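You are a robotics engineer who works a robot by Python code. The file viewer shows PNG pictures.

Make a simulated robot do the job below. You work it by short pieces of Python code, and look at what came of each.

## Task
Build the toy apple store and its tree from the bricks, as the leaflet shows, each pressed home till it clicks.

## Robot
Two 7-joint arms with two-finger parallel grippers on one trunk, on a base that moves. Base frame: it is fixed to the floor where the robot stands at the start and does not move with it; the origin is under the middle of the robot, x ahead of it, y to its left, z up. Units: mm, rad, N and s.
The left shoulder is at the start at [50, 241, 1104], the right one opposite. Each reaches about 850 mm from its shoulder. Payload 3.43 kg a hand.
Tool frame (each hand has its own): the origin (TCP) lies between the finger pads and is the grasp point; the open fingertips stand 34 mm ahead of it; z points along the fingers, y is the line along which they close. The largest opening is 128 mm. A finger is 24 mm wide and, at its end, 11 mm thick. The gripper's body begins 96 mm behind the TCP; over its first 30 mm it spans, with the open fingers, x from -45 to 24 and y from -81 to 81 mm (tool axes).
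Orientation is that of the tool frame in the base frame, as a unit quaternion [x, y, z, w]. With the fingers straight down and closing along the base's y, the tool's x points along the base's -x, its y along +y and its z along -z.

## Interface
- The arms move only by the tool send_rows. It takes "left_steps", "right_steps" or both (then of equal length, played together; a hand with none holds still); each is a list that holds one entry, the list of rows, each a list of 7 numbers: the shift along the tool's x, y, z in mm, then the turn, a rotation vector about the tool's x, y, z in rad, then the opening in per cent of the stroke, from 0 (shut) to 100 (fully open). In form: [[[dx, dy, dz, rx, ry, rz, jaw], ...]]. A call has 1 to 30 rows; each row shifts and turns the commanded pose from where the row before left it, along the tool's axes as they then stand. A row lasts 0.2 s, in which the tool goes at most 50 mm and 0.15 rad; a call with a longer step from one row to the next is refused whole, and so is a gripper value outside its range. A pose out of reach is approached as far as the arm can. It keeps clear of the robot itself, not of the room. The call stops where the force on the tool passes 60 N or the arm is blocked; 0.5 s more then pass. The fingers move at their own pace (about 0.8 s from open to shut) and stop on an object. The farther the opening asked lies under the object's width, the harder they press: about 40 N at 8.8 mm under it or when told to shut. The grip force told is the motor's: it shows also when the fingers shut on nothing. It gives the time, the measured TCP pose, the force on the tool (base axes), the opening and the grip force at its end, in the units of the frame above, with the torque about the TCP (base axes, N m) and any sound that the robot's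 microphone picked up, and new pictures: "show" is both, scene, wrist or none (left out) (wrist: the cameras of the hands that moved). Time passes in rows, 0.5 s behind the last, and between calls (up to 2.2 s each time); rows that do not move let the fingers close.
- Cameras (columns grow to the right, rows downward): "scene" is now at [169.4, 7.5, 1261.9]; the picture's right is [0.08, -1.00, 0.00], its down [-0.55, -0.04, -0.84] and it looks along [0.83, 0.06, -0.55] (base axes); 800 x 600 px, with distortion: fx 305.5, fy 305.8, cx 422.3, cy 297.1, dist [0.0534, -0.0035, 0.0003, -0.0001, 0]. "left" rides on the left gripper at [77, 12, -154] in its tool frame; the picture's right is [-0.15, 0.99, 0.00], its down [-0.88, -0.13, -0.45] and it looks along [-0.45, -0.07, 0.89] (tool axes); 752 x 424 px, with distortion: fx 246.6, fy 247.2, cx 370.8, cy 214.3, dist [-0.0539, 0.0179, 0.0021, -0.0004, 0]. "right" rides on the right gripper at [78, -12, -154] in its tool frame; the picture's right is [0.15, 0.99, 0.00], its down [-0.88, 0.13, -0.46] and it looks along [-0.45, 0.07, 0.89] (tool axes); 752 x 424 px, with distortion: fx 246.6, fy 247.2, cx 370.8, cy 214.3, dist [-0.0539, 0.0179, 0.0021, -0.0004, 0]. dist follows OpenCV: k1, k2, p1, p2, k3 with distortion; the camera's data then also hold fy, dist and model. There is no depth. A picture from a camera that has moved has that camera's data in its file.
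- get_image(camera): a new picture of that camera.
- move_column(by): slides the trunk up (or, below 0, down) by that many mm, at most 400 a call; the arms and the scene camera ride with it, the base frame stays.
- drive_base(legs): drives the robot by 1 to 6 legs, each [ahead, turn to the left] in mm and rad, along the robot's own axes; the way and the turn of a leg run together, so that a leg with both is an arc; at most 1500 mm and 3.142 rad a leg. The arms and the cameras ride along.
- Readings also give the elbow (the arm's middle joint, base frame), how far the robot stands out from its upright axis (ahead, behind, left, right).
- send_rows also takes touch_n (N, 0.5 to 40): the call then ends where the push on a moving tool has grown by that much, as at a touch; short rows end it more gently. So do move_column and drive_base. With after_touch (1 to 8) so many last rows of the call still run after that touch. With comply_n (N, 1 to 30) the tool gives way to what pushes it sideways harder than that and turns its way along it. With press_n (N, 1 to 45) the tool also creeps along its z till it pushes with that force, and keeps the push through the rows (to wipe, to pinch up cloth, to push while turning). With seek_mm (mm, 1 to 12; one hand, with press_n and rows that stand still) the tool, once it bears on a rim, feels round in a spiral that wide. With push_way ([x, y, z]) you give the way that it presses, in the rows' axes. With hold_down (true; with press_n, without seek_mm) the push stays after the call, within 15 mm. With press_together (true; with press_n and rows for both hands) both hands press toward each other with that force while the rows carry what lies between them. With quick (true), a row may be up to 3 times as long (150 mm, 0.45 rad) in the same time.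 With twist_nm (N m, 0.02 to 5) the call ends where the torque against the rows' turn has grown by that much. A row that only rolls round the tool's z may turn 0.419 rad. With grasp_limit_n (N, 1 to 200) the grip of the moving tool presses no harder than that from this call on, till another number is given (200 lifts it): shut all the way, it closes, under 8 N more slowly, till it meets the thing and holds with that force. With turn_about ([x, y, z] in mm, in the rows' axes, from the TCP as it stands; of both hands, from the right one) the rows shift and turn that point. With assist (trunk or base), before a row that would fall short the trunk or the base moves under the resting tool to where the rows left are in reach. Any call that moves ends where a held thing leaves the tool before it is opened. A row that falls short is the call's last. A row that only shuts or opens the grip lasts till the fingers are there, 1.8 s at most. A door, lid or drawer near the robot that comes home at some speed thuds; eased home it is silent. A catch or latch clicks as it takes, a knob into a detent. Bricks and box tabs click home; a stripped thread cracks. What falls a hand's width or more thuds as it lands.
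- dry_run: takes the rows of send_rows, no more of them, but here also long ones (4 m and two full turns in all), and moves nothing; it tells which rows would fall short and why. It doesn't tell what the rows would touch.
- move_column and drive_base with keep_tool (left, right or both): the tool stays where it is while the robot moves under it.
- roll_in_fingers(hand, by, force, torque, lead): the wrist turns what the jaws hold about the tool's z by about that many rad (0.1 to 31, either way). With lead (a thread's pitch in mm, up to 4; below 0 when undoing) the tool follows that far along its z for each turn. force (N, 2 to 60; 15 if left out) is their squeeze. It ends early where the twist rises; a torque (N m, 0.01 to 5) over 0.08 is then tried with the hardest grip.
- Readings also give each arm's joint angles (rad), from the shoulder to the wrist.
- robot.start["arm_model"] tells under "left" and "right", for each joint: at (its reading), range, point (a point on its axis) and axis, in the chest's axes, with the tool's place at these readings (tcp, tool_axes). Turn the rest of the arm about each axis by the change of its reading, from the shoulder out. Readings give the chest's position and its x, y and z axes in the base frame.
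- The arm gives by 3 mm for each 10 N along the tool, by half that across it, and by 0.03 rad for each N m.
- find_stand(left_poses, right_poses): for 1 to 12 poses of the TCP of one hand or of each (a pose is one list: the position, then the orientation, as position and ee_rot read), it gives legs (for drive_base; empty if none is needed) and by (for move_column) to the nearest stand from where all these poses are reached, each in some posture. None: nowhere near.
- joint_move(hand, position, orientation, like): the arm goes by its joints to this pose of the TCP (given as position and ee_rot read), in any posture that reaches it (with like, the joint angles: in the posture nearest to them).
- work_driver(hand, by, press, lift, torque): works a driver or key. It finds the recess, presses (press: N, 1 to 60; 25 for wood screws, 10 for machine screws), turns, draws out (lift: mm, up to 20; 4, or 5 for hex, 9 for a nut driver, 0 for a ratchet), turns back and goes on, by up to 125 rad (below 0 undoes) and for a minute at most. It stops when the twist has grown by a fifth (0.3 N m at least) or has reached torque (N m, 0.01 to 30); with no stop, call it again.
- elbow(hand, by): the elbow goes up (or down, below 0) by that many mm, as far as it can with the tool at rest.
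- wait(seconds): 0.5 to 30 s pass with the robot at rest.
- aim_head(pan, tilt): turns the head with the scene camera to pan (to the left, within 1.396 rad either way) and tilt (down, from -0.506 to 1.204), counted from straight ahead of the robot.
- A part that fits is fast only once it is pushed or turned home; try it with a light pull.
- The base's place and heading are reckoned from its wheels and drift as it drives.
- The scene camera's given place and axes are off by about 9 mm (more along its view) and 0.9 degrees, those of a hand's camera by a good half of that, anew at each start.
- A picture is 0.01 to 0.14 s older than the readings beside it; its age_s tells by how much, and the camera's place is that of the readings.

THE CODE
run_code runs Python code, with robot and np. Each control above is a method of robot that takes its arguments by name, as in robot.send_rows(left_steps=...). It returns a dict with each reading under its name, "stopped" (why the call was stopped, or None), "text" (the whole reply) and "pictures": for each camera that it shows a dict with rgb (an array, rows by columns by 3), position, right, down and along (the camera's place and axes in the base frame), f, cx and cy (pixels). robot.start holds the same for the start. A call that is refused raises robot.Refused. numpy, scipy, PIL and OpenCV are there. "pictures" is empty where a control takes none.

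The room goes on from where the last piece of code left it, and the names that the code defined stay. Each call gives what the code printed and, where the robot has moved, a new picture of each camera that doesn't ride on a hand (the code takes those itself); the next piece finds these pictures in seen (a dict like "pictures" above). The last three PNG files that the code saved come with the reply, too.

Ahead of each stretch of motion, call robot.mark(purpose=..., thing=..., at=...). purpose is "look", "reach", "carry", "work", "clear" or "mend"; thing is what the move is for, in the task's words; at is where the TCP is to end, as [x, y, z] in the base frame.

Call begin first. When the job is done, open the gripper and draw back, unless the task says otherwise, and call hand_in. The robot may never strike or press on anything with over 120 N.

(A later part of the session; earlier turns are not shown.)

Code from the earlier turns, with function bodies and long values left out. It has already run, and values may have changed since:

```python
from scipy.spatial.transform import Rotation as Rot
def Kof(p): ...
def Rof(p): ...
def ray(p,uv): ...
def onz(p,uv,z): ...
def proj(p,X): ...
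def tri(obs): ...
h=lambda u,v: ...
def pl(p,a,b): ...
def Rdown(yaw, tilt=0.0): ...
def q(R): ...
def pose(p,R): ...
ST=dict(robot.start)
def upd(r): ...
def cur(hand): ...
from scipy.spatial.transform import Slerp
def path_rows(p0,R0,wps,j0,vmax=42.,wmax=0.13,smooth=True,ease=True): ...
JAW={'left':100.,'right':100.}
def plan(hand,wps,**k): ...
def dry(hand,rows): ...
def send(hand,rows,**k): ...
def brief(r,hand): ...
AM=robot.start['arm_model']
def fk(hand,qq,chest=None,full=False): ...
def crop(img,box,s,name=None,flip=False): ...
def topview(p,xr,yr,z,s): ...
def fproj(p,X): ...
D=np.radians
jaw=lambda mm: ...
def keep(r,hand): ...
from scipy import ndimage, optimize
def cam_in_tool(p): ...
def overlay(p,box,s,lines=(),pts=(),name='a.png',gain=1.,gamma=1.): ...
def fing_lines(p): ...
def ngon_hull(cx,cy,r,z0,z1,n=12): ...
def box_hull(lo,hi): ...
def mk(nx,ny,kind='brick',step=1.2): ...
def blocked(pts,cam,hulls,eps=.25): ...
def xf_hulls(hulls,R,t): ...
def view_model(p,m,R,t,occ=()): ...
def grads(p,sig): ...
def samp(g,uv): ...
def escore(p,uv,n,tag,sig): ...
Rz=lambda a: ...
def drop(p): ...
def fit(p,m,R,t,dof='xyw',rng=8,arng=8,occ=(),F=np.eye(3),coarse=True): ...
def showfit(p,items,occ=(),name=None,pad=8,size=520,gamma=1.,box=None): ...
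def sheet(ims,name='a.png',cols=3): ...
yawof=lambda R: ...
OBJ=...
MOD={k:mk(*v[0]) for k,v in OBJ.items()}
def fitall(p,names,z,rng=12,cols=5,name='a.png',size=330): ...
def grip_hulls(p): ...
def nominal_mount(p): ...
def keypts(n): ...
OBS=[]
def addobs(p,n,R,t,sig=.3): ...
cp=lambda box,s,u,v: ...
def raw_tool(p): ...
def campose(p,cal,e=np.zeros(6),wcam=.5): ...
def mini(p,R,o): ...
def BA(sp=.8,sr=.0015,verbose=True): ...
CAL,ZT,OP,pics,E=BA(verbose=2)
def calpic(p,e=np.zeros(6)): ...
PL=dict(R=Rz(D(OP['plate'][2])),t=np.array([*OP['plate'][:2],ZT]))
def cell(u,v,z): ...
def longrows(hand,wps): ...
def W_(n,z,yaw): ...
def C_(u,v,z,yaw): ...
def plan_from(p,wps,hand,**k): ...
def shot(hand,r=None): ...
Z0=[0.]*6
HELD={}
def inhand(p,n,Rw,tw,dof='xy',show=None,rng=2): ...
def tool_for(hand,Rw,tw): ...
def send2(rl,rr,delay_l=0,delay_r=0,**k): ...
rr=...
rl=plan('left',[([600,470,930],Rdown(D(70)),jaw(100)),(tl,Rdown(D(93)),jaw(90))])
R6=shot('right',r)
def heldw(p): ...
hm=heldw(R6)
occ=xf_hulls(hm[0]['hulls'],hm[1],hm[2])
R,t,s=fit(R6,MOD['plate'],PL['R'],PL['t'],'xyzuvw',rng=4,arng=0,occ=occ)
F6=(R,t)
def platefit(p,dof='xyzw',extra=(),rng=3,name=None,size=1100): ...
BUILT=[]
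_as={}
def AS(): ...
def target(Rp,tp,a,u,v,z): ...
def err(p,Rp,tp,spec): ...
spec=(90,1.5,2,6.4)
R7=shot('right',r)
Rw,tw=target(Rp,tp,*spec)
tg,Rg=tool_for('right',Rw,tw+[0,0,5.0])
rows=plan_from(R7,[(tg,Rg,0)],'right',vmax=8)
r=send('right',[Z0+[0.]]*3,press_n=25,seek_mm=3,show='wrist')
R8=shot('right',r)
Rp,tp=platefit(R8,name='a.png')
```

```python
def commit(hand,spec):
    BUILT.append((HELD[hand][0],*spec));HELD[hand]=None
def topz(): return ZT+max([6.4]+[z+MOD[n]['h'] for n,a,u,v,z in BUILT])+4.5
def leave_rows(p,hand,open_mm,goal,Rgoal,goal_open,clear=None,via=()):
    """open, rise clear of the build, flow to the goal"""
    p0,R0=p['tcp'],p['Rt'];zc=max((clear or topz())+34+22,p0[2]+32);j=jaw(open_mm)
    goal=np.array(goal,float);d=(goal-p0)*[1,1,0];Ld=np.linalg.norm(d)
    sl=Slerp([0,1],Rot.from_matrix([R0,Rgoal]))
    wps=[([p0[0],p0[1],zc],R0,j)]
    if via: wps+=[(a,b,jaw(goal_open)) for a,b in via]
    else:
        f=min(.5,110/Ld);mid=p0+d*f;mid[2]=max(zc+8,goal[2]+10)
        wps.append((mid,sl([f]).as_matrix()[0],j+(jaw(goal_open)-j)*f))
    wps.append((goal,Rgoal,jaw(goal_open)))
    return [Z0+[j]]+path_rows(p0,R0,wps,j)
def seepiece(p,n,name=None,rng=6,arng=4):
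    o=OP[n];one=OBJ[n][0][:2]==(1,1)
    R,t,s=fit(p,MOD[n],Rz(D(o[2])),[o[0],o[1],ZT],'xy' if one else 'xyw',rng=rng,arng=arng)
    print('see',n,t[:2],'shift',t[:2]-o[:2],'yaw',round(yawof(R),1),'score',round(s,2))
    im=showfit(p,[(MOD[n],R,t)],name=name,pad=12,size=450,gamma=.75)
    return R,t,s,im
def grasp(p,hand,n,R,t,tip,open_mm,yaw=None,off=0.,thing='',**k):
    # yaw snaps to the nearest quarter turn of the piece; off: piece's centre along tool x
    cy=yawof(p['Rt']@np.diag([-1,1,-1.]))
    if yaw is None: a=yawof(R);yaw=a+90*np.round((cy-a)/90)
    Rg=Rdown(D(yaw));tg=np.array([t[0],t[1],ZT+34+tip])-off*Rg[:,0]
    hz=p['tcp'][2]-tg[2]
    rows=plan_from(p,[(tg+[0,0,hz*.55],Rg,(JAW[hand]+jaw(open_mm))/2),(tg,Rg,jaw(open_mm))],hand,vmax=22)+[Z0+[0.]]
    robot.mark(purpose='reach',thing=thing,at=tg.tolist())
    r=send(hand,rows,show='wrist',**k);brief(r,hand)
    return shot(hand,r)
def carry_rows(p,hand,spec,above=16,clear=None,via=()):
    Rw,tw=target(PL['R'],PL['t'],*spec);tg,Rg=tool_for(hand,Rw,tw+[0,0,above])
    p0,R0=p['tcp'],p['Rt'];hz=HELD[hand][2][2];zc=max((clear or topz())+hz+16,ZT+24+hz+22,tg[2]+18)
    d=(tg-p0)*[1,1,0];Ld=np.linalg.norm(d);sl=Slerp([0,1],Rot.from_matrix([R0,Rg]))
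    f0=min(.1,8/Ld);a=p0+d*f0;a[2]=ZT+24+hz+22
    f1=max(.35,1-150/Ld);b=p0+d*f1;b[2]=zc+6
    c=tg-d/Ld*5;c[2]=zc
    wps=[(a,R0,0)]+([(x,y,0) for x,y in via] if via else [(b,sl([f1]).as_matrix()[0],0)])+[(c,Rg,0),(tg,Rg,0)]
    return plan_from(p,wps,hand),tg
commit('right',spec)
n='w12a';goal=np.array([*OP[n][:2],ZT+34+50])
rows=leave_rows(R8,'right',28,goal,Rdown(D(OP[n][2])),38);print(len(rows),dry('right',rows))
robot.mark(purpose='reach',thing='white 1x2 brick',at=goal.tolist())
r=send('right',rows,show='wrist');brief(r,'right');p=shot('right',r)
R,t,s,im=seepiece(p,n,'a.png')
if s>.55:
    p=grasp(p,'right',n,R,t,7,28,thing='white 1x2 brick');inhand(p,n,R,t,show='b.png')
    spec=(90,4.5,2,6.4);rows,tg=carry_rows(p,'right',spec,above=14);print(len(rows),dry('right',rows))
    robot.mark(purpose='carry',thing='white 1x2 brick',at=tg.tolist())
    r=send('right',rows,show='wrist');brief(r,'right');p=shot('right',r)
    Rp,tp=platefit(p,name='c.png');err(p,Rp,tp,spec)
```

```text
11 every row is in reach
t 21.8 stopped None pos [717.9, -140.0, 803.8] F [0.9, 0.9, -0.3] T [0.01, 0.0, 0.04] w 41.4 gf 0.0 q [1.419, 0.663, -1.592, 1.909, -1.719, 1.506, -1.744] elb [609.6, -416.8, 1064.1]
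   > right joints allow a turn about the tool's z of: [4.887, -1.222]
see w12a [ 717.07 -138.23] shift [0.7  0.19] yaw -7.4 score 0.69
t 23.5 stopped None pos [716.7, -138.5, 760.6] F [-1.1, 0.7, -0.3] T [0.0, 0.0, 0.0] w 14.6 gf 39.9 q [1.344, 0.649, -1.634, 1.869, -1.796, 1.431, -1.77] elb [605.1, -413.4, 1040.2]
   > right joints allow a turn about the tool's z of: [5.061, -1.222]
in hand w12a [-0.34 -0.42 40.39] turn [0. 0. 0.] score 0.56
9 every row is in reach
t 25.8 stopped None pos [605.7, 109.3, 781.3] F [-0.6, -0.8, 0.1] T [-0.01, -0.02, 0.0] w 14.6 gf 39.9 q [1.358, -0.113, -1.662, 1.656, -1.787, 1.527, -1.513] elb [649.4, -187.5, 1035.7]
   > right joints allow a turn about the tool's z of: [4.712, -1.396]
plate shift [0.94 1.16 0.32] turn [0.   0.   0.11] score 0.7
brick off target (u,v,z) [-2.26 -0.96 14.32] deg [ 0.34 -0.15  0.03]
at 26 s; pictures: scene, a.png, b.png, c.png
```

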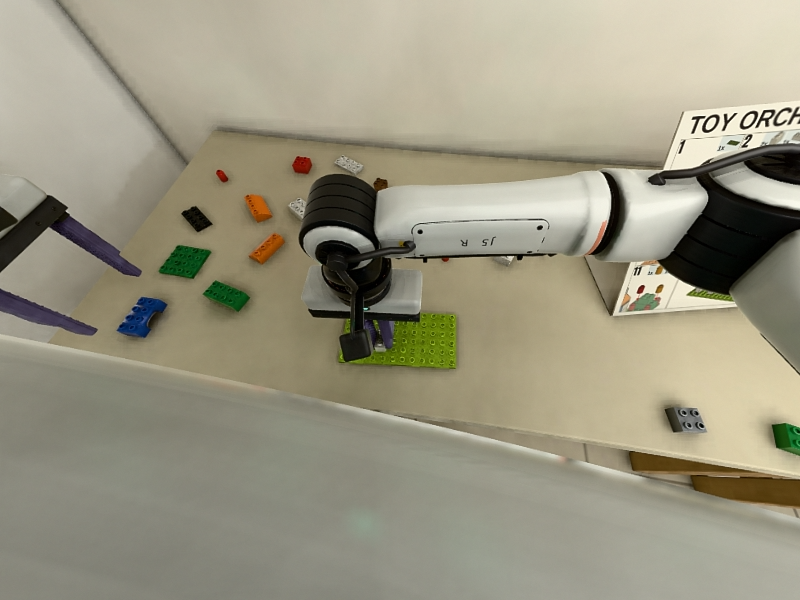

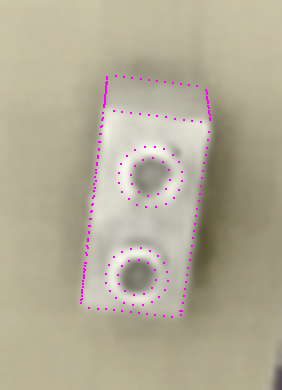

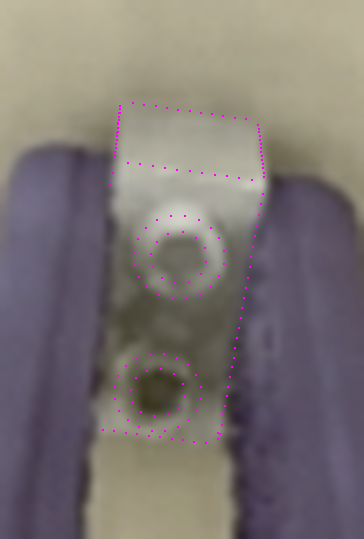

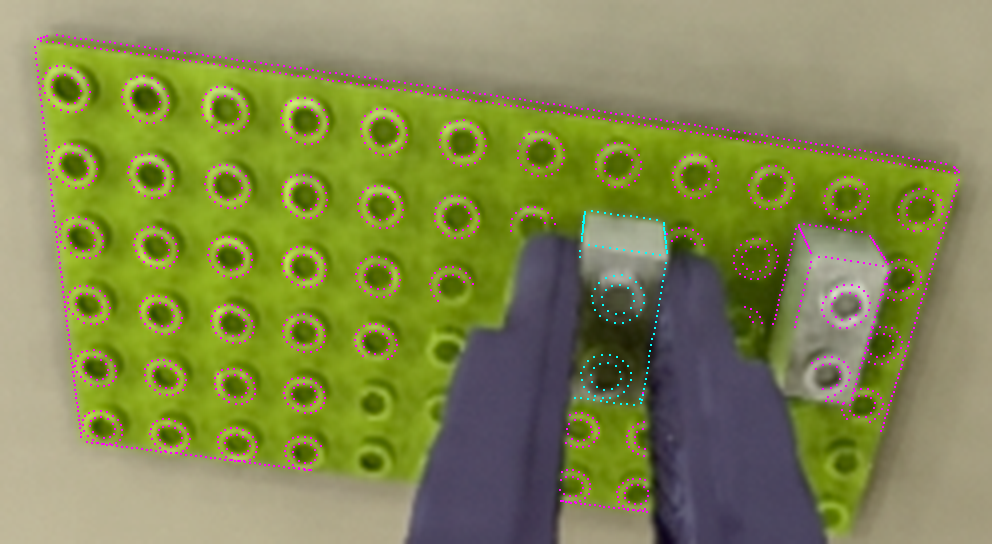

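```python
def lower(p,Rp,tp,spec,above=5.3,bias=(0,0),thing='',show=True,vmax=8,pre=None):
    hand=p['cam'];Rw,tw=target(Rp,tp,*spec);b=Rp@np.array([bias[0],bias[1],0.])
    tg,Rg=tool_for(hand,Rw,tw+b+[0,0,above]);hz=p['tcp'][2]-tg[2]
    wps=([(tg+[0,0,hz*.55]+(Rp@np.array([*pre,0.]) if pre is not None else 0),Rg,0)] if hz>6 else [])+[(tg,Rg,0)]
    rows=plan_from(p,wps,hand,vmax=vmax)
    r=send(hand,rows,show='wrist');print('lowered',r['stopped'],r[hand+'_ft_force'])
    p=shot(hand,r);Rp,tp=platefit(p,rng=2);e,a=err(p,Rp,tp,spec);return p,Rp,tp,e,a
def seat(p,Rp,tp,spec,thing,press=25,seek=3,tol=.8,name='a.png',bias=(0,0),pre=None,**k):
    hand=p['cam'];Rw,tw=target(Rp,tp,*spec)
    robot.mark(purpose='carry',thing=thing,at=tool_for(hand,Rw,tw)[0].tolist())
    p,Rp,tp,e,a=lower(p,Rp,tp,spec,bias=bias,pre=pre)
    if np.hypot(e[0]-bias[0],e[1]-bias[1])>tol or abs(a[2])>1.:
        p,Rp,tp,e,a=lower(p,Rp,tp,spec,above=4.9,bias=bias)
    if np.hypot(*e[:2])>1.6: print('NOT PRESSED');return p,Rp,tp,False
    robot.mark(purpose='work',thing=thing,at=tool_for(hand,Rw,tw)[0].tolist())
    r=send(hand,[Z0+[0.]]*3,press_n=press,seek_mm=seek,show='wrist',**k);brief(r,hand)
    p=shot(hand,r);Rp,tp=platefit(p,name=name,rng=2);e,a=err(p,Rp,tp,spec)
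    return p,Rp,tp,('click' in r['text'].split('heard:')[-1] if 'heard:' in r['text'] else False)
def brief(r,hand):
    print('t',r['t'],'pos',r[hand+'_position'],'F',r[hand+'_ft_force'],'w',r[hand+'_grip_width'],'gf',r[hand+'_grip_force'],'q',r[hand+'_joint angles'],'chest z',r['chest position'][2])
    for l in r['text'].split('\n'):
        if not (l.startswith(('left_','right_','t:','trunk travel','robot x','stands out','chest ','head pan','left joints','right joints'))): print('   >',l)
p,Rp,tp,ok=seat(p,Rp,tp,spec,'white 1x2 brick');print(ok)
```

```text
lowered None [-0.5, 0.9, -0.9]
plate shift [1.04 2.06 0.06] turn [0.   0.   0.12] score 0.69
brick off target (u,v,z) [1.25 0.45 5.62] deg [ 0.12 -0.2  -0.02]
lowered None [0.2, -0.9, -0.4]
plate shift [ 0.82  0.92 -0.22] turn [0.   0.   0.09] score 0.71
brick off target (u,v,z) [0.05 0.71 5.71] deg [-0.38  0.26 -0.06]
t 44.2 pos [609.5, 104.8, 767.3] F [1.0, 1.8, 9.3] w 14.5 gf 39.7 q [1.349, -0.093, -1.695, 1.655, -1.794, 1.484, -1.532] chest z 1102.1
   > the right tool went since the first touch: [1.7, -2.6, -0.1]
   > heard: click
plate shift [ 2.75 -0.74 -0.47] turn [0.   0.   0.19] score 0.7
brick off target (u,v,z) [ 0.14 -0.18  0.24] deg [-0.12  0.28  0.02]
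True
at 44 s; pictures: scene, a.png
```

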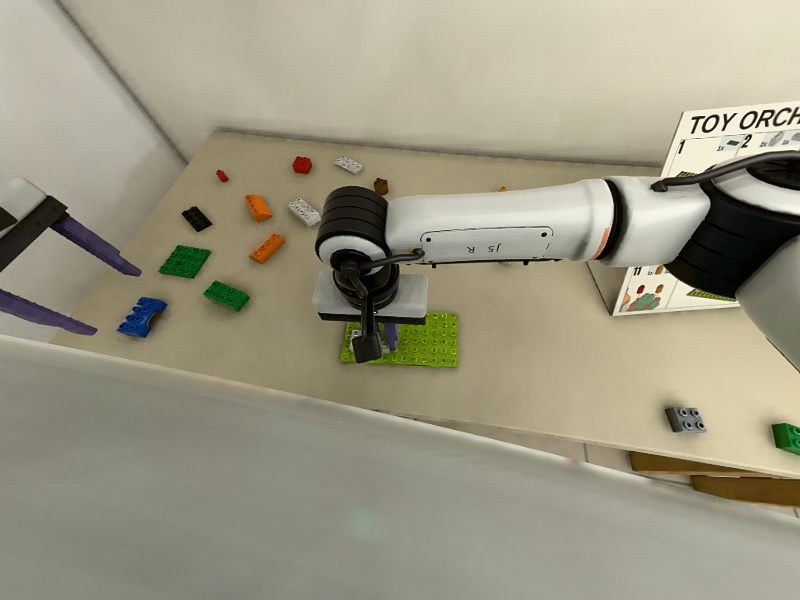

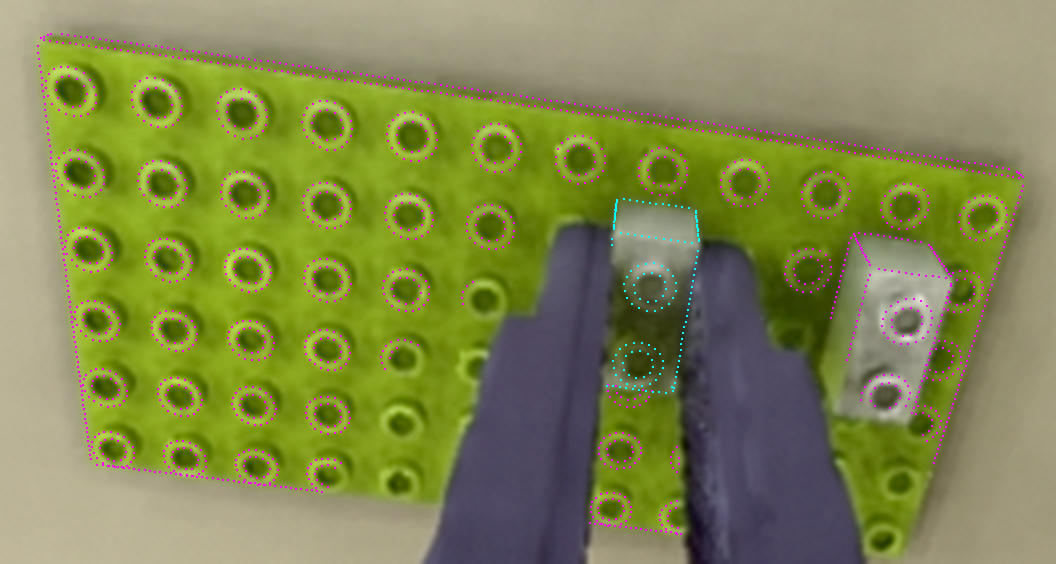

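```python
def setplate(Rp,tp): PL['R']=Rz(D(yawof(Rp)));PL['t']=np.array([tp[0],tp[1],ZT])
def lower(p,Rp,tp,spec,above=5.3,bias=(0,0),vmax=8,pre=None,**k):
    hand=p['cam'];Rw,tw=target(Rp,tp,*spec);b=Rp@np.array([bias[0],bias[1],0.])
    tg,Rg=tool_for(hand,Rw,tw+b+[0,0,above])
    dv=Rot.from_matrix(Rg@p['Rt'].T).as_rotvec();dv=np.where(np.abs(dv)<D(.4),0,dv)
    Rg=Rot.from_rotvec(dv).as_matrix()@p['Rt'];tg=tw+b+[0,0,above]-Rg@HELD[hand][2]
    hz=p['tcp'][2]-tg[2];pr=Rp@np.array([*pre,0.]) if pre is not None else np.zeros(3)
    if pre is not None: wps=[(tg+[0,0,hz*.8]+pr,Rg,0),(tg+[0,0,hz*.35]+pr,Rg,0),(tg,Rg,0)]
    else: wps=([(tg+[0,0,hz*.55],Rg,0)] if hz>6 else [])+[(tg,Rg,0)]
    rows=plan_from(p,wps,hand,vmax=vmax)
    r=send(hand,rows,show='wrist',**k);print('lowered',r['stopped'],r[hand+'_ft_force'])
    p=shot(hand,r);Rp,tp=platefit(p,rng=3);e,a=err(p,Rp,tp,spec);return p,Rp,tp,e,a
def press(p,Rp,tp,spec,thing,force,nrows=4,name='a.png',**k):
    hand=p['cam'];Rw,tw=target(Rp,tp,*spec)
    robot.mark(purpose='work',thing=thing,at=tool_for(hand,Rw,tw)[0].tolist())
    r=send(hand,[Z0+[0.]]*nrows,press_n=force,show='wrist',**k);brief(r,hand)
    p=shot(hand,r);Rp,tp=platefit(p,name=name,rng=2);e,a=err(p,Rp,tp,spec);setplate(Rp,tp)
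    return p,Rp,tp,('click' in r['text'].split('heard:')[-1] if 'heard:' in r['text'] else False)
def seat(p,Rp,tp,spec,thing,force=25,tol=1.1,name='a.png',bias=(0,0),pre=None,**k):
    hand=p['cam'];Rw,tw=target(Rp,tp,*spec)
    robot.mark(purpose='carry',thing=thing,at=tool_for(hand,Rw,tw)[0].tolist())
    p,Rp,tp,e,a=lower(p,Rp,tp,spec,bias=bias,pre=pre,above=5.6)
    if np.hypot(e[0],e[1])>tol or abs(a[2])>1.:
        p,Rp,tp,e,a=lower(p,Rp,tp,spec,above=4.9,bias=np.array(e[:2])*.2)
    if np.hypot(*e[:2])>1.5: print('NOT PRESSED');return p,Rp,tp,False
    return press(p,Rp,tp,spec,thing,force,name=name,**k)
setplate(Rp,tp);commit('right',spec)
n='wh24b';goal=np.array([*OP[n][:2],ZT+34+50])
rows=leave_rows(p,'right',26,goal,Rdown(D(OP[n][2])),54);print(len(rows),dry('right',rows))
robot.mark(purpose='reach',thing='white 2x4 brick',at=goal.tolist())
r=send('right',rows,show='wrist');brief(r,'right');p=shot('right',r)
R,t,s,im=seepiece(p,n,'a.png')
if s>.55:
    p=grasp(p,'right',n,R,t,7,44,thing='white 2x4 brick');inhand(p,n,R,t,show='b.png')
    spec=(0,3,4,6.4);rows,tg=carry_rows(p,'right',spec,above=30);print(len(rows),tg,dry('right',rows))
```

```text
11 every row is in reach
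t 47.6 pos [849.5, -84.2, 799.1] F [0.0, -0.1, 0.2] w 57.2 gf 0.0 q [1.442, 0.281, -1.574, 1.194, -1.67, 1.491, -1.887] chest z 1102.0
see wh24b [851.41 -79.98] shift [-0.05  0.82] yaw -19.5 score 0.71
t 49.5 pos [851.7, -79.5, 762.2] F [-0.3, 0.5, -0.1] w 30.3 gf 40.1 q [1.384, 0.248, -1.6, 1.131, -1.702, 1.431, -1.908] chest z 1102.0
in hand wh24b [ 0.19 -0.36 42.19] turn [0. 0. 0.] score 0.69
11 [638.71 134.08 799.18] every row is in reach
at 50 s; pictures: scene, a.png, b.png
```

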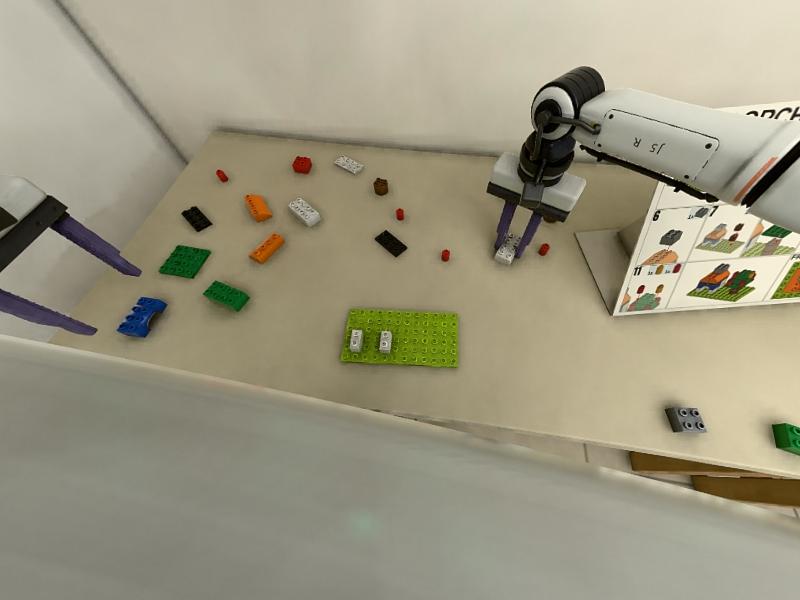

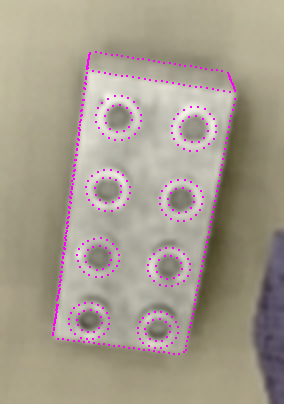

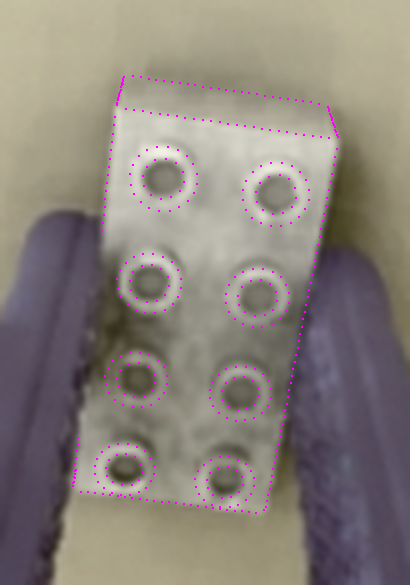

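```python
robot.mark(purpose='carry',thing='white 2x4 brick',at=tg.tolist())
r=send('right',rows,show='wrist');brief(r,'right');p=shot('right',r)
Rp,tp=platefit(p,name='a.png',rng=5);err(p,Rp,tp,spec)
Rq,tq,s=fit(p,AS(),Rp,tp,'xyzuvw',coarse=False,occ=xf_hulls(heldw(p)[0]['hulls'],*heldw(p)[1:]));print(tq,np.degrees(Rot.from_matrix(Rq@Rp.T).as_rotvec()));addobs(p,'plate',Rq,tq,.15);OBS.pop();PFITS=[(p,Rq,tq)]
```

```text
t 52.2 pos [637.0, 132.9, 797.8] F [-0.1, -1.1, -0.2] w 30.3 gf 40.0 q [1.377, -0.169, -1.604, 1.497, -1.761, 1.548, -0.061] chest z 1102.0
plate shift [-1.66 -0.8  -1.19] turn [0.   0.   0.19] score 0.66
brick off target (u,v,z) [ 0.27 -0.24 30.69] deg [-0.02  0.47  0.03]
[628.25  83.57 719.55] [ 0.03  0.23 -0.02]
at 52 s; pictures: scene, a.png
```

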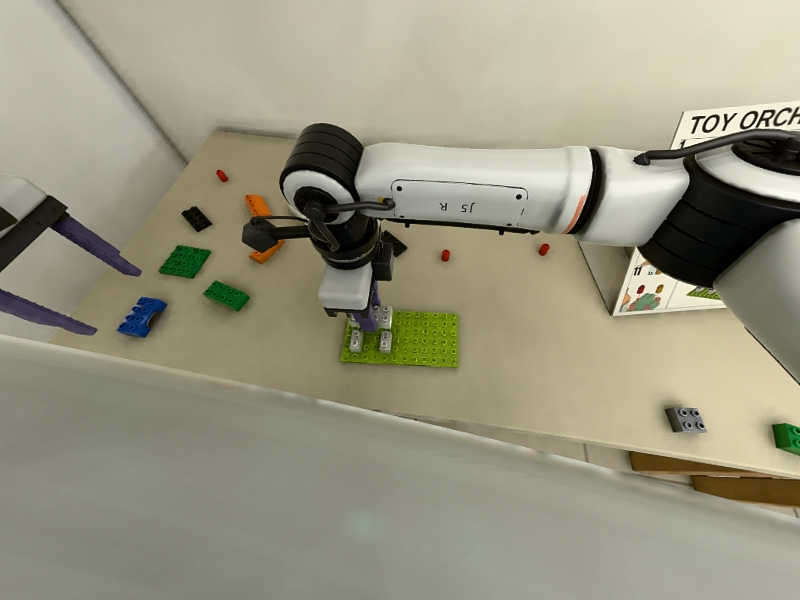

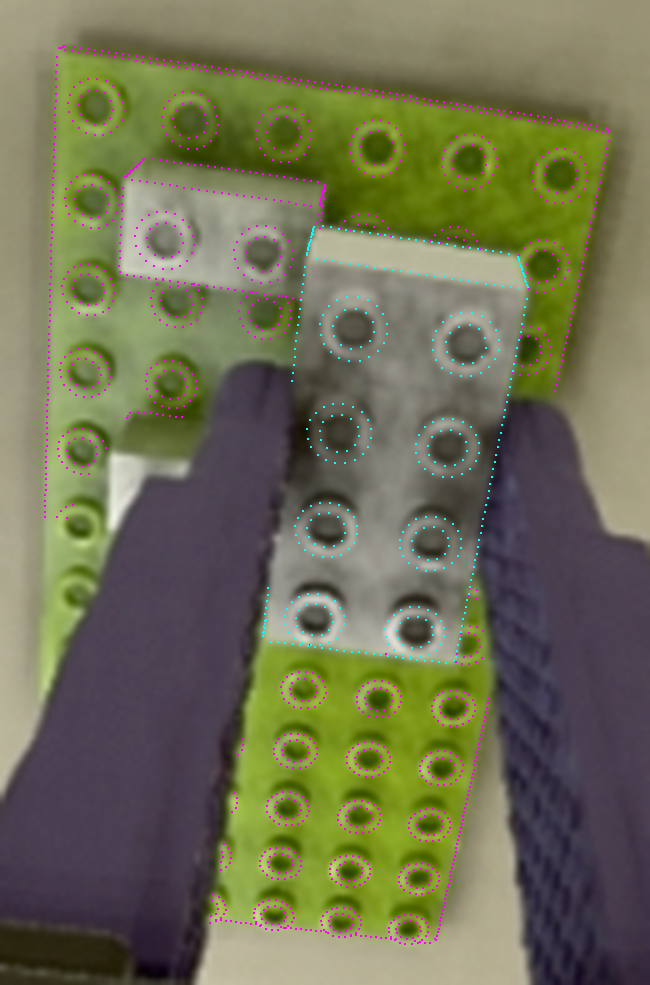

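```python
p,Rp,tp,ok=seat(p,Rp,tp,spec,'white 2x4 brick',force=32,bias=(0,.4),pre=(0,1.2));print(ok)
```

```text
lowered None [-0.1, 0.3, 0.7]
plate shift [-0.05 -0.15  0.08] turn [0.   0.   0.17] score 0.67
brick off target (u,v,z) [-0.87  0.88  5.75] deg [ 0.1  -0.15 -0.04]
lowered None [-0.1, -0.3, -0.1]
plate shift [-0.57 -1.02 -0.51] turn [0.   0.   0.11] score 0.67
brick off target (u,v,z) [-0.15 -0.49  5.16] deg [ 0.13 -0.1  -0.06]
t 55.2 pos [637.1, 133.2, 769.0] F [-1.1, -5.6, 28.5] w 30.3 gf 40.0 q [1.332, -0.183, -1.658, 1.454, -1.799, 1.503, -0.077] chest z 1101.9
   > heard: click
plate shift [-0.55 -1.5  -0.28] turn [0.   0.   0.35] score 0.65
brick off target (u,v,z) [-0.07  0.02  0.09] deg [ 0.06 -0.12 -0.16]
True
at 55 s; pictures: scene, a.png
```

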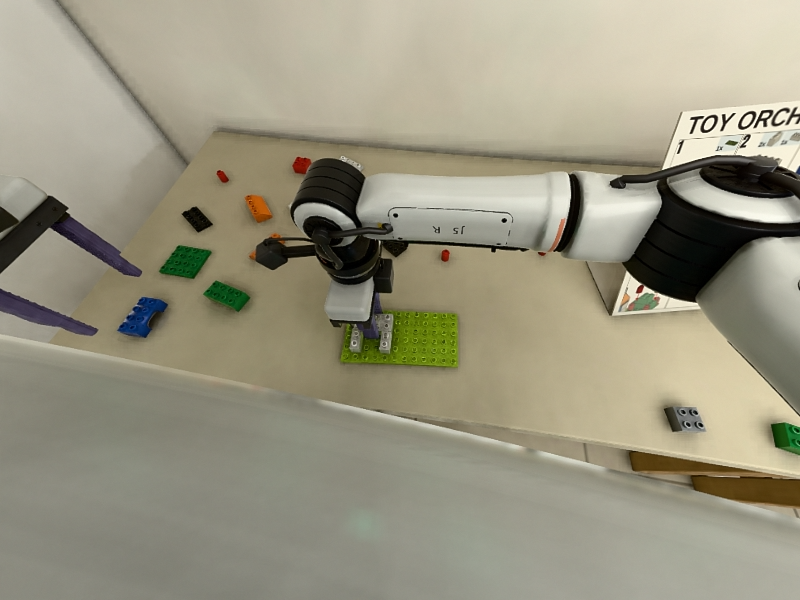

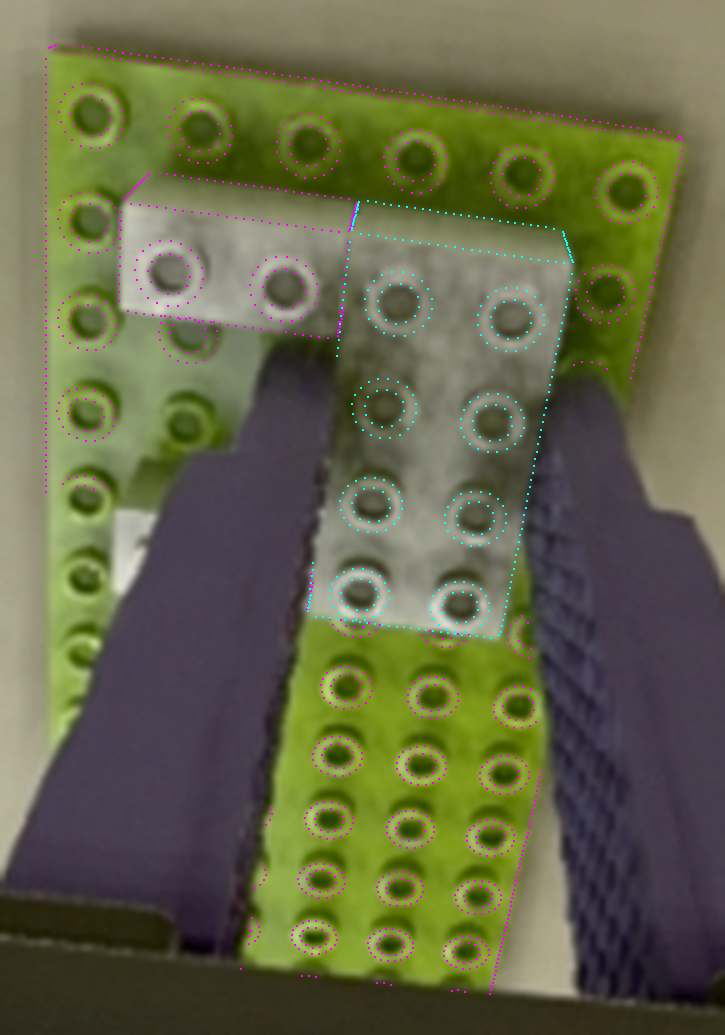

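```python
r2=robot.get_image(camera='right');print(r2['text'][:600]);print(ST['text'])
pl_=shot('left');R,t,s,im=seepiece(pl_,'blue','a.png');print(pl_['tcp'],pl_['tcp_cam'],pl_['tcp_read'])
crop(pl_['rgb'],(0,0,752,424),1.5,'b.png')
```

```text
taken
t: 55.2
left_position: [574.0, 515.5, 820.1]
left_ee_rot: [0.725, -0.689, 0.0, -0.002]
left_ft_force: [0.0, 0.8, 0.8]
left_mean force: [0.14, -0.08, 0.12]
left_wrist_torque: [0.0, -0.04, -0.05]
left_grip_width: 90.1
left_grip_force: 0.0
left_joint angles: [-0.766, 1.122, 0.869, 2.026, 1.304, -1.752, 1.721]
left_elbow: [278.1, 525.7, 1006.7]
right_position: [637.1, 133.2, 769.0]
right_ee_rot: [0.648, 0.762, 0.002, -0.001]
right_ft_force: [-1.1, -5.6, 28.5]
right_mean force: [-0.56, -2.86, 15.62]
right_wrist_torque: [-0.32, 0.19, -0.02]
right_grip_width: 30.3
right_grip_force: 40.0
right_joint angles: [1.332, -0.183, -1.658, 1.454, -1.799, 1.503, -0.077]
right_elbow: [642.4, -161.1, 1026.9]
right joints allow a turn about the tool's z of: [3.142, -2.793]
trunk travel left (down, up): [-273.0, 128.0]
robot x, y, heading: [301.2, -2.9, -0.007]
stands out: [403.0, 280.0, 587.0, 301.0]
chest position: [301.1, -3.0, 1101.9]
chest axes: [[1.0, -0.001, 0.0017], [0.001, 1.0, 0.0011], [-0.0017, -0.0011, 1.0]]
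head pan, tilt: [0.201, 1.051]
heard: click
see blue [574.43 514.52] shift [0.08 0.18] yaw 2.9 score 0.67
[573.98 515.33 819.79] [573.97 515.17 819.49] [574.  515.5 820.1]
at 55 s; pictures: a.png, b.png
```

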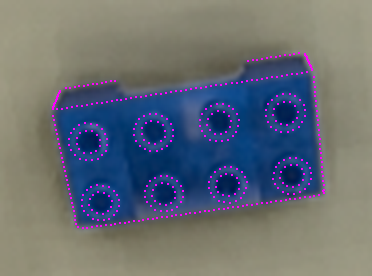

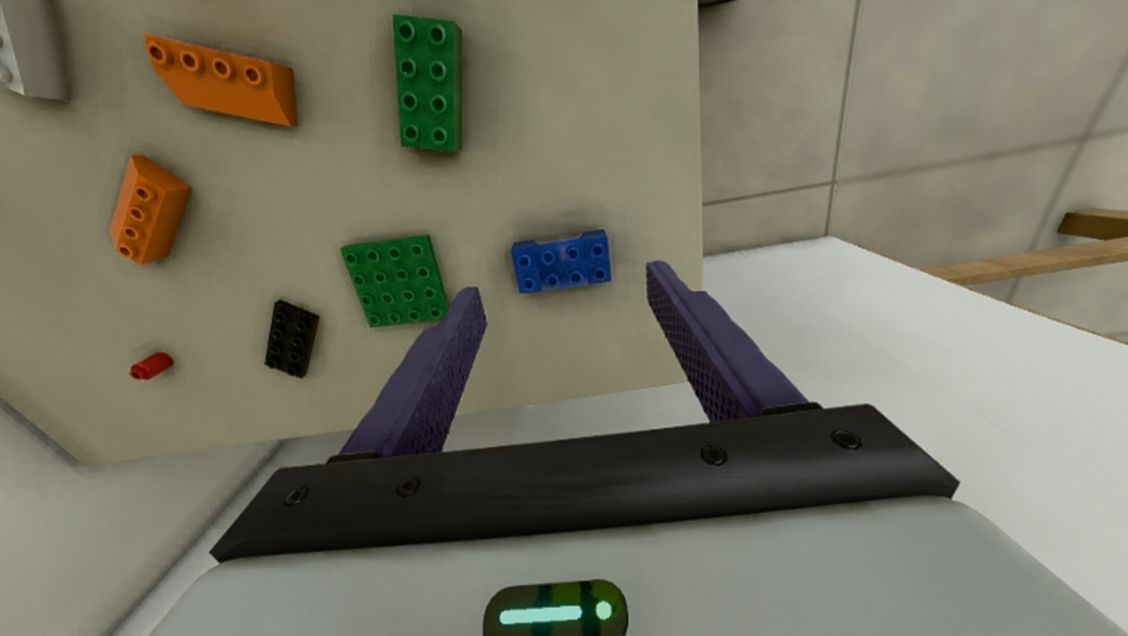

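```python
r=upd(robot.wait(seconds=0.5));brief(r,'right');print(r['right_mean force'])
```

```text
t 55.7 pos [637.1, 133.3, 768.9] F [-1.1, -6.4, 27.7] w 30.3 gf 40.1 q [1.332, -0.183, -1.658, 1.454, -1.799, 1.503, -0.077] chest z 1101.6
[-0.55, -5.74, 27.94]
at 56 s; pictures: scene
```

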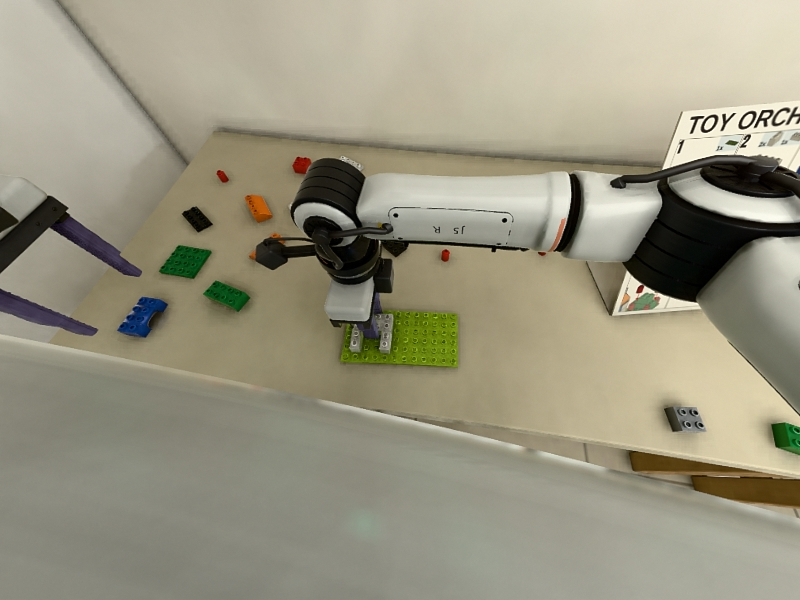

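```python
def unload(hand,k=.26):
    Fz=ST[hand+'_ft_force'][2]
    if Fz<3: return
    r=send(hand,[[0,0,-k*Fz,0,0,0,0.]]);print('unload',Fz,'->',r[hand+'_ft_force'])
robot.mark(purpose='clear',thing='white 2x4 brick',at=[591,-347,815])
unload('right')
if abs(ST['right_ft_force'][2])<8:
    commit('right',spec)
    goal=np.array([*OP['grey'][:2],ZT+34+60])
    rr=leave_rows(p,'right',42,goal,Rdown(D(-79)),54)
    Rg=Rdown(D(92.9));tg=np.array([t[0],t[1],ZT+34+5])
    rl=plan_from(pl_,[(tg+[0,0,30],Rg,jaw(84)),(tg,Rg,jaw(78))],'left',vmax=22)+[Z0+[0.]]
    print(len(rl),len(rr),send2(rl,rr,delay_l=max(0,len(rr)-len(rl)),dry=True))
    robot.mark(purpose='reach',thing='blue arch brick',at=tg.tolist())
    r=send2(rl,rr,delay_l=max(0,len(rr)-len(rl)),show='wrist');brief(r,'left');brief(r,'right')
    p=shot('left',r);inhand(p,'blue',R,t,show='b.png')
    spec=(180,3,2,25.6);rows,tg=carry_rows(p,'left',spec,above=14);print(len(rows),tg,yawof(-tool_for('left',*target(PL['R'],PL['t'],*spec))[1]))
```

```text
unload 27.7 -> [-0.2, -0.2, 11.3]
at 56 s; pictures: scene
```

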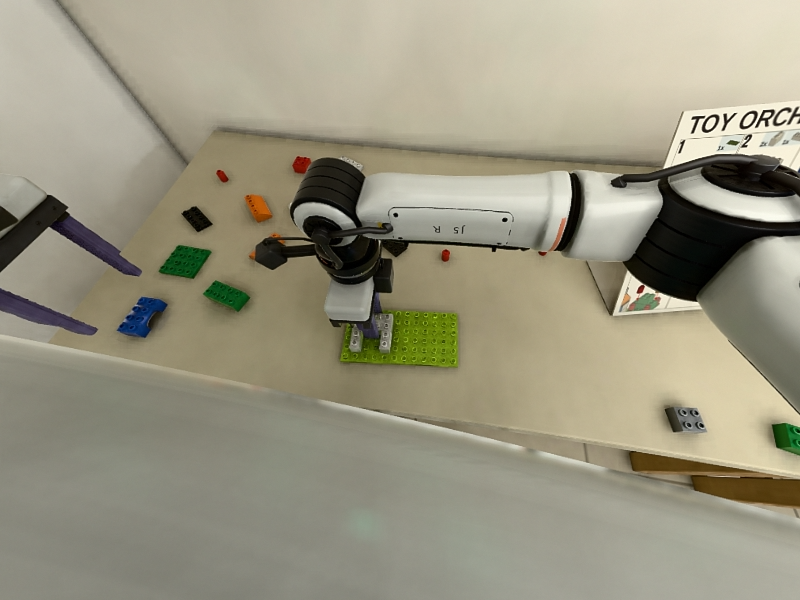

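```python
KS={'left':.40,'right':.42}
def ease(hand):
    Fz=ST[hand+'_ft_force'][2]
    return [[0,0,-KS[hand]*Fz,0,0,0,0.]] if Fz>2.5 else []
commit('right',spec)
goal=np.array([*OP['grey'][:2],ZT+34+60])
rr=ease('right')+leave_rows(p,'right',42,goal,Rdown(D(-79)),54)
Rg=Rdown(D(92.9));tg=np.array([t[0],t[1],ZT+34+5])
rl=plan_from(pl_,[(tg+[0,0,30],Rg,jaw(84)),(tg,Rg,jaw(78))],'left',vmax=22)+[Z0+[0.]]
# the fingers need time to open before the rise when the other hand moves in the same rows
rr=rr[:2]+[rr[1]]+rr[2:]
dl=max(0,len(rr)-len(rl)+1)
print(len(rl),len(rr),send2(rl,rr,delay_l=dl,dry=True))
robot.mark(purpose='reach',thing='blue arch brick',at=tg.tolist())
r=send2(rl,rr,delay_l=dl,show='wrist');brief(r,'left');brief(r,'right')
p=shot('left',r);inhand(p,'blue',R,t,show='b.png')
for a in(0,180): print(a,yawof(tool_for('left',*target(PL['R'],PL['t'],a,3,2,25.6))[1]@np.diag([-1,1,-1.])))
```

```text
5 17 every row is in reach
t 61.4 pos [576.9, 514.7, 759.5] F [0.7, 0.5, -0.1] w 62.3 gf 40.0 q [-0.761, 1.108, 0.682, 1.97, 1.22, -1.581, 1.712] chest z 1101.6
t 61.4 pos [591.2, -345.4, 814.8] F [-0.2, 0.0, 0.6] w 53.5 gf 0.1 q [1.346, 1.55, -1.555, 2.374, -1.728, 1.433, -0.93] chest z 1101.6
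in hand blue [-0.51  0.17 38.89] turn [0. 0. 0.] score 0.62
0 9.25302373942544
180 -170.74697626057457
at 61 s; pictures: scene, b.png
```

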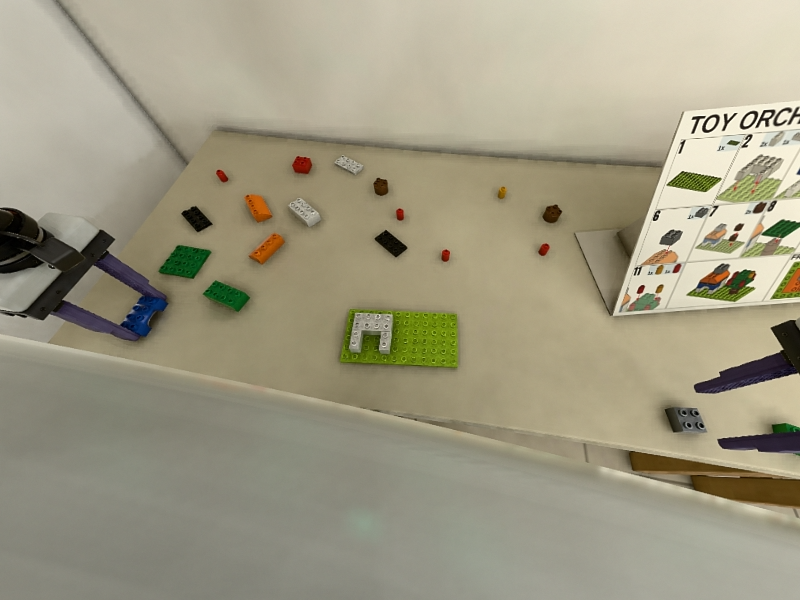

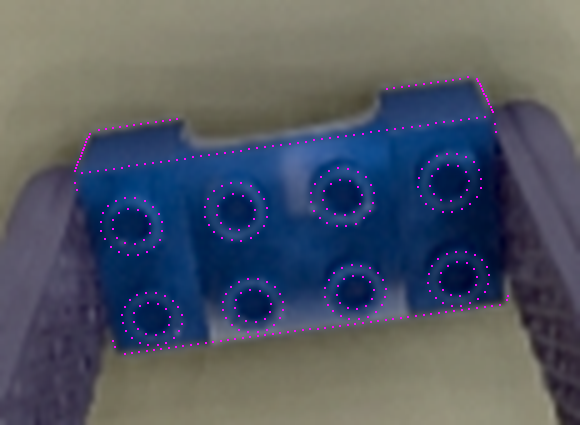

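```python
def carry(p,spec,thing,above=14,name='a.png',**k):
    hand=p['cam'];rows,tg=carry_rows(p,hand,spec,above=above,**k);d=dry(hand,rows);print(len(rows),'rows',d)
    if 'every row' not in d: raise RuntimeError('not in reach')
    robot.mark(purpose='carry',thing=thing,at=tg.tolist())
    r=send(hand,rows,show='wrist');brief(r,hand);p=shot(hand,r)
    Rp,tp=platefit(p,name=name,rng=6);err(p,Rp,tp,spec);return p,Rp,tp
spec=(0,3,2,25.6)
p,Rp,tp=carry(p,spec,'blue arch brick')
```

```text
14 rows every row is in reach
t 64.5 pos [606.8, 137.3, 811.3] F [-0.2, -0.7, 0.2] w 62.3 gf 39.8 q [-1.162, 2.56, 0.93, 2.327, 1.546, -1.042, 1.808] chest z 1102.5
   > left hand out of reach, approached as far as the arm can: row 14 (row 14: joint 1, 2 at its end (1 is at the shoulder); short by 15.0 mm and 0.0 rad)
plate shift [ 0.61  0.61 -0.65] turn [ 0.    0.   -0.15] score 0.68
brick off target (u,v,z) [-7.09  2.55 27.61] deg [ 0.31 -0.32  0.19]
at 65 s; pictures: scene, a.png
```

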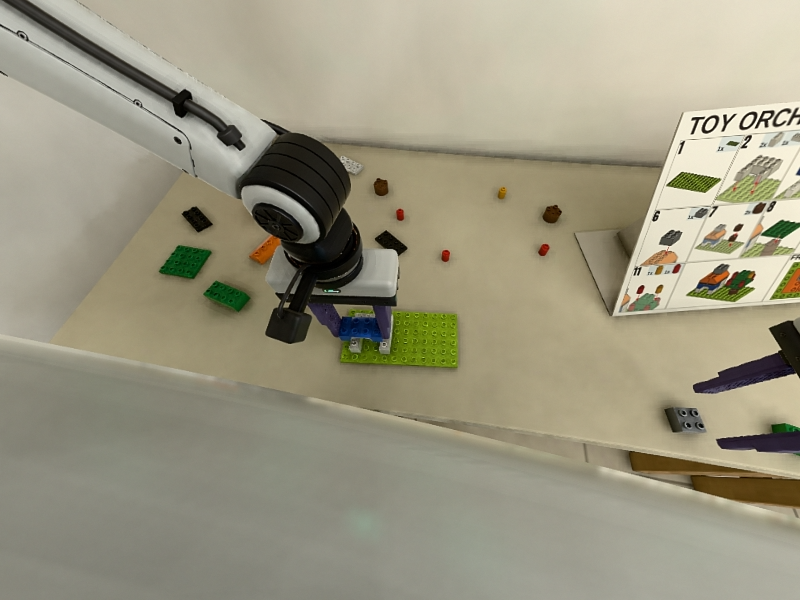

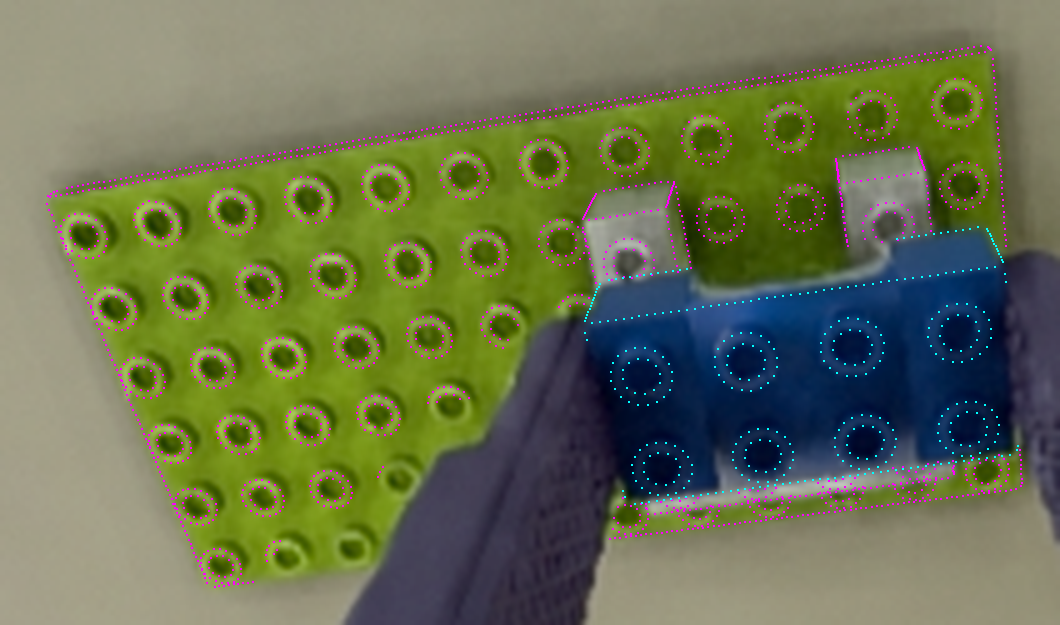

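```python
def ik(hand,pos,Rt,q0,chest=None,w=.02):
    rg=np.array(AM[hand]['range']);q0=np.clip(np.array(q0,float),rg[:,0]+.03,rg[:,1]-.03)
    def f(qq):
        t,R=fk(hand,qq,chest);return np.r_[(t-pos)/100,Rot.from_matrix(R@Rt.T).as_rotvec()*2,w*(qq-q0)]
    s=optimize.least_squares(f,q0,bounds=(rg[:,0]+.02,rg[:,1]-.02));return s.x,np.linalg.norm(s.fun[:3])*100,np.linalg.norm(s.fun[3:6])/2
ch=np.array(ST['chest position'])-[0,0,60]
qa,e1,e2=ik('left',cell(3,2,150),Rdown(D(9)),[-.95,2.4,.93,2.3,1.55,-1.3,1.8],ch);print(qa,e1,e2)
for goal,yw in[([*OP['wh24a'][:2],ZT+140],-32),([*OP['wh24a'][:2],ZT+140],148)]:
  for like in([1.5,.7,-1.6,1.2,1.6,-1.5,1.],[1.0,.7,-1.,1.2,1.2,-1.5,1.]):
    qb,e1,e2=ik('left',np.array(goal),Rdown(D(yw)),like,ch);print('goal',qb,round(e1,1),round(e2,3))
    for s_ in np.linspace(0,1,7):
        t_,R__,pts,_=fk('left',qa+(qb-qa)*s_,ch,True);print('   ',t_.round(),'tilt',np.degrees(np.arccos(-R__[2,2])).round(),'elbow',pts[3].round())
```

```text
[-0.96  2.49  1.2   2.3   1.96 -1.28  1.66] 0.007689206859071376 5.2211759974485434e-05
goal [ 1.67  0.81 -1.55  1.23  1.61 -1.67 -0.14] 0.0 0.0
code35:13: RuntimeWarning: invalid value encountered in arccos
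  t_,R__,pts,_=fk('left',qa+(qb-qa)*s_,ch,True);print('   ',t_.round(),'tilt',np.degrees(np.arccos(-R__[2,2])).round(),'elbow',pts[3].round())
    [606. 128. 871.] tilt nan elbow [ 567.  415. 1185.]
    [704. 285. 928.] tilt 11.0 elbow [ 462.  482. 1205.]
    [714. 425. 945.] tilt 14.0 elbow [ 380.  530. 1155.]
    [711. 483. 892.] tilt 16.0 elbow [ 363.  551. 1069.]
    [746. 450. 828.] tilt 20.0 elbow [ 415.  543. 1003.]
    [802. 382. 811.] tilt 17.0 elbow [504. 509. 998.]
    [859. 350. 861.] tilt nan elbow [ 578.  453. 1065.]
goal [ 1.38  0.76 -1.04  1.23  1.3  -1.89 -0.17] 0.0 0.0
    [606. 128. 871.] tilt nan elbow [ 567.  415. 1185.]
    [713. 281. 936.] tilt 14.0 elbow [ 468.  484. 1199.]
    [725. 432. 965.] tilt 18.0 elbow [ 389.  531. 1149.]
    [715. 511. 919.] tilt 15.0 elbow [ 368.  551. 1064.]
    [742. 497. 849.] tilt 14.0 elbow [412. 542. 989.]
    [800. 424. 821.] tilt 12.0 elbow [500. 504. 965.]
    [859. 350. 861.] tilt nan elbow [ 587.  442. 1008.]
goal [ 1.87  0.79 -1.9   1.23  1.81 -1.53  2.98] 0.1 0.001
    [606. 128. 871.] tilt nan elbow [ 567.  415. 1185.]
    [699. 288. 923.] tilt 10.0 elbow [ 456.  484. 1207.]
    [705. 421. 930.] tilt 12.0 elbow [ 373.  531. 1152.]
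    [709. 458. 870.] tilt 20.0 elbow [ 362.  551. 1064.]
    [749. 407. 810.] tilt 26.0 elbow [ 424.  541. 1004.]
    [802. 345. 800.] tilt 21.0 elbow [ 515.  505. 1018.]
    [859. 350. 861.] tilt nan elbow [ 575.  449. 1104.]
goal [ 1.27  0.7  -0.83  1.23  1.14 -1.99  2.94] 0.0 0.0
    [606. 128. 871.] tilt nan elbow [ 567.  415. 1185.]
    [717. 281. 941.] tilt 16.0 elbow [ 469.  485. 1196.]
    [730. 437. 974.] tilt 20.0 elbow [ 392.  533. 1144.]
    [717. 525. 929.] tilt 17.0 elbow [ 370.  551. 1056.]
    [740. 517. 855.] tilt 13.0 elbow [413. 539. 977.]
    [799. 440. 823.] tilt 10.0 elbow [501. 497. 947.]
    [859. 350. 861.] tilt nan elbow [592. 429. 983.]
at 65 s; pictures: none, as the robot has not moved
```

```python
robot.mark(purpose='carry',thing='blue arch brick',at=tool_for('left',*target(Rp,tp,*spec))[0].tolist())
r=upd(robot.move_column(by=-60,keep_tool='both'));brief(r,'left');brief(r,'right')
p=shot('left');Rp,tp=platefit(p,rng=6);err(p,Rp,tp,spec)
Rw,tw=target(Rp,tp,*spec);tg,Rg=tool_for('left',Rw,tw+[0,0,-14])
print(dry('left',plan_from(p,[(tg+[0,0,25],Rg,0),(tg,Rg,0)],'left',vmax=8)))
```

```text
t 66.1 pos [607.7, 134.8, 812.3] F [0.1, -0.3, -0.1] w 62.3 gf 40.2 q [-1.028, 2.503, 1.031, 2.347, 1.756, -1.136, 1.721] chest z 1045.5
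t 66.1 pos [591.5, -345.3, 815.1] F [0.4, 0.5, -0.1] w 53.5 gf 0.1 q [1.426, 1.566, -1.398, 2.391, -1.553, 1.593, -0.939] chest z 1045.5
plate shift [ 1.46  0.19 -1.02] turn [ 0.    0.   -0.13] score 0.69
brick off target (u,v,z) [-7.42  2.37 28.34] deg [ 0.39 -0.28  0.32]
every row is in reach
at 66 s; pictures: scene
```

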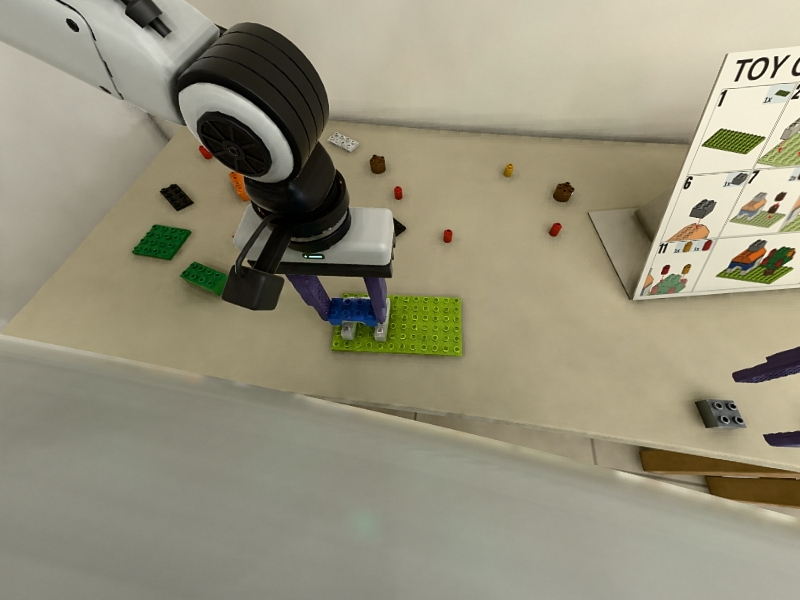

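```python
p,Rp,tp,ok=seat(p,Rp,tp,spec,'blue arch brick',force=24);print(ok)
```

```text
lowered None [-0.2, 0.6, 0.2]
plate shift [-0.1   0.61 -0.35] turn [ 0.    0.   -0.17] score 0.68
brick off target (u,v,z) [ 0.16 -0.44  5.49] deg [-0.1  -0.37  0.36]
t 68.4 pos [604.0, 128.4, 784.3] F [-1.4, 3.3, 22.2] w 62.3 gf 39.9 q [-1.091, 2.569, 0.984, 2.325, 1.677, -1.079, 1.772] chest z 1044.9
   > heard: click
plate shift [-0.17 -0.18 -0.41] turn [ 0.    0.   -0.07] score 0.69
brick off target (u,v,z) [-0.28 -0.34  0.24] deg [-0.2   0.02  0.08]
True
at 68 s; pictures: scene, a.png
```

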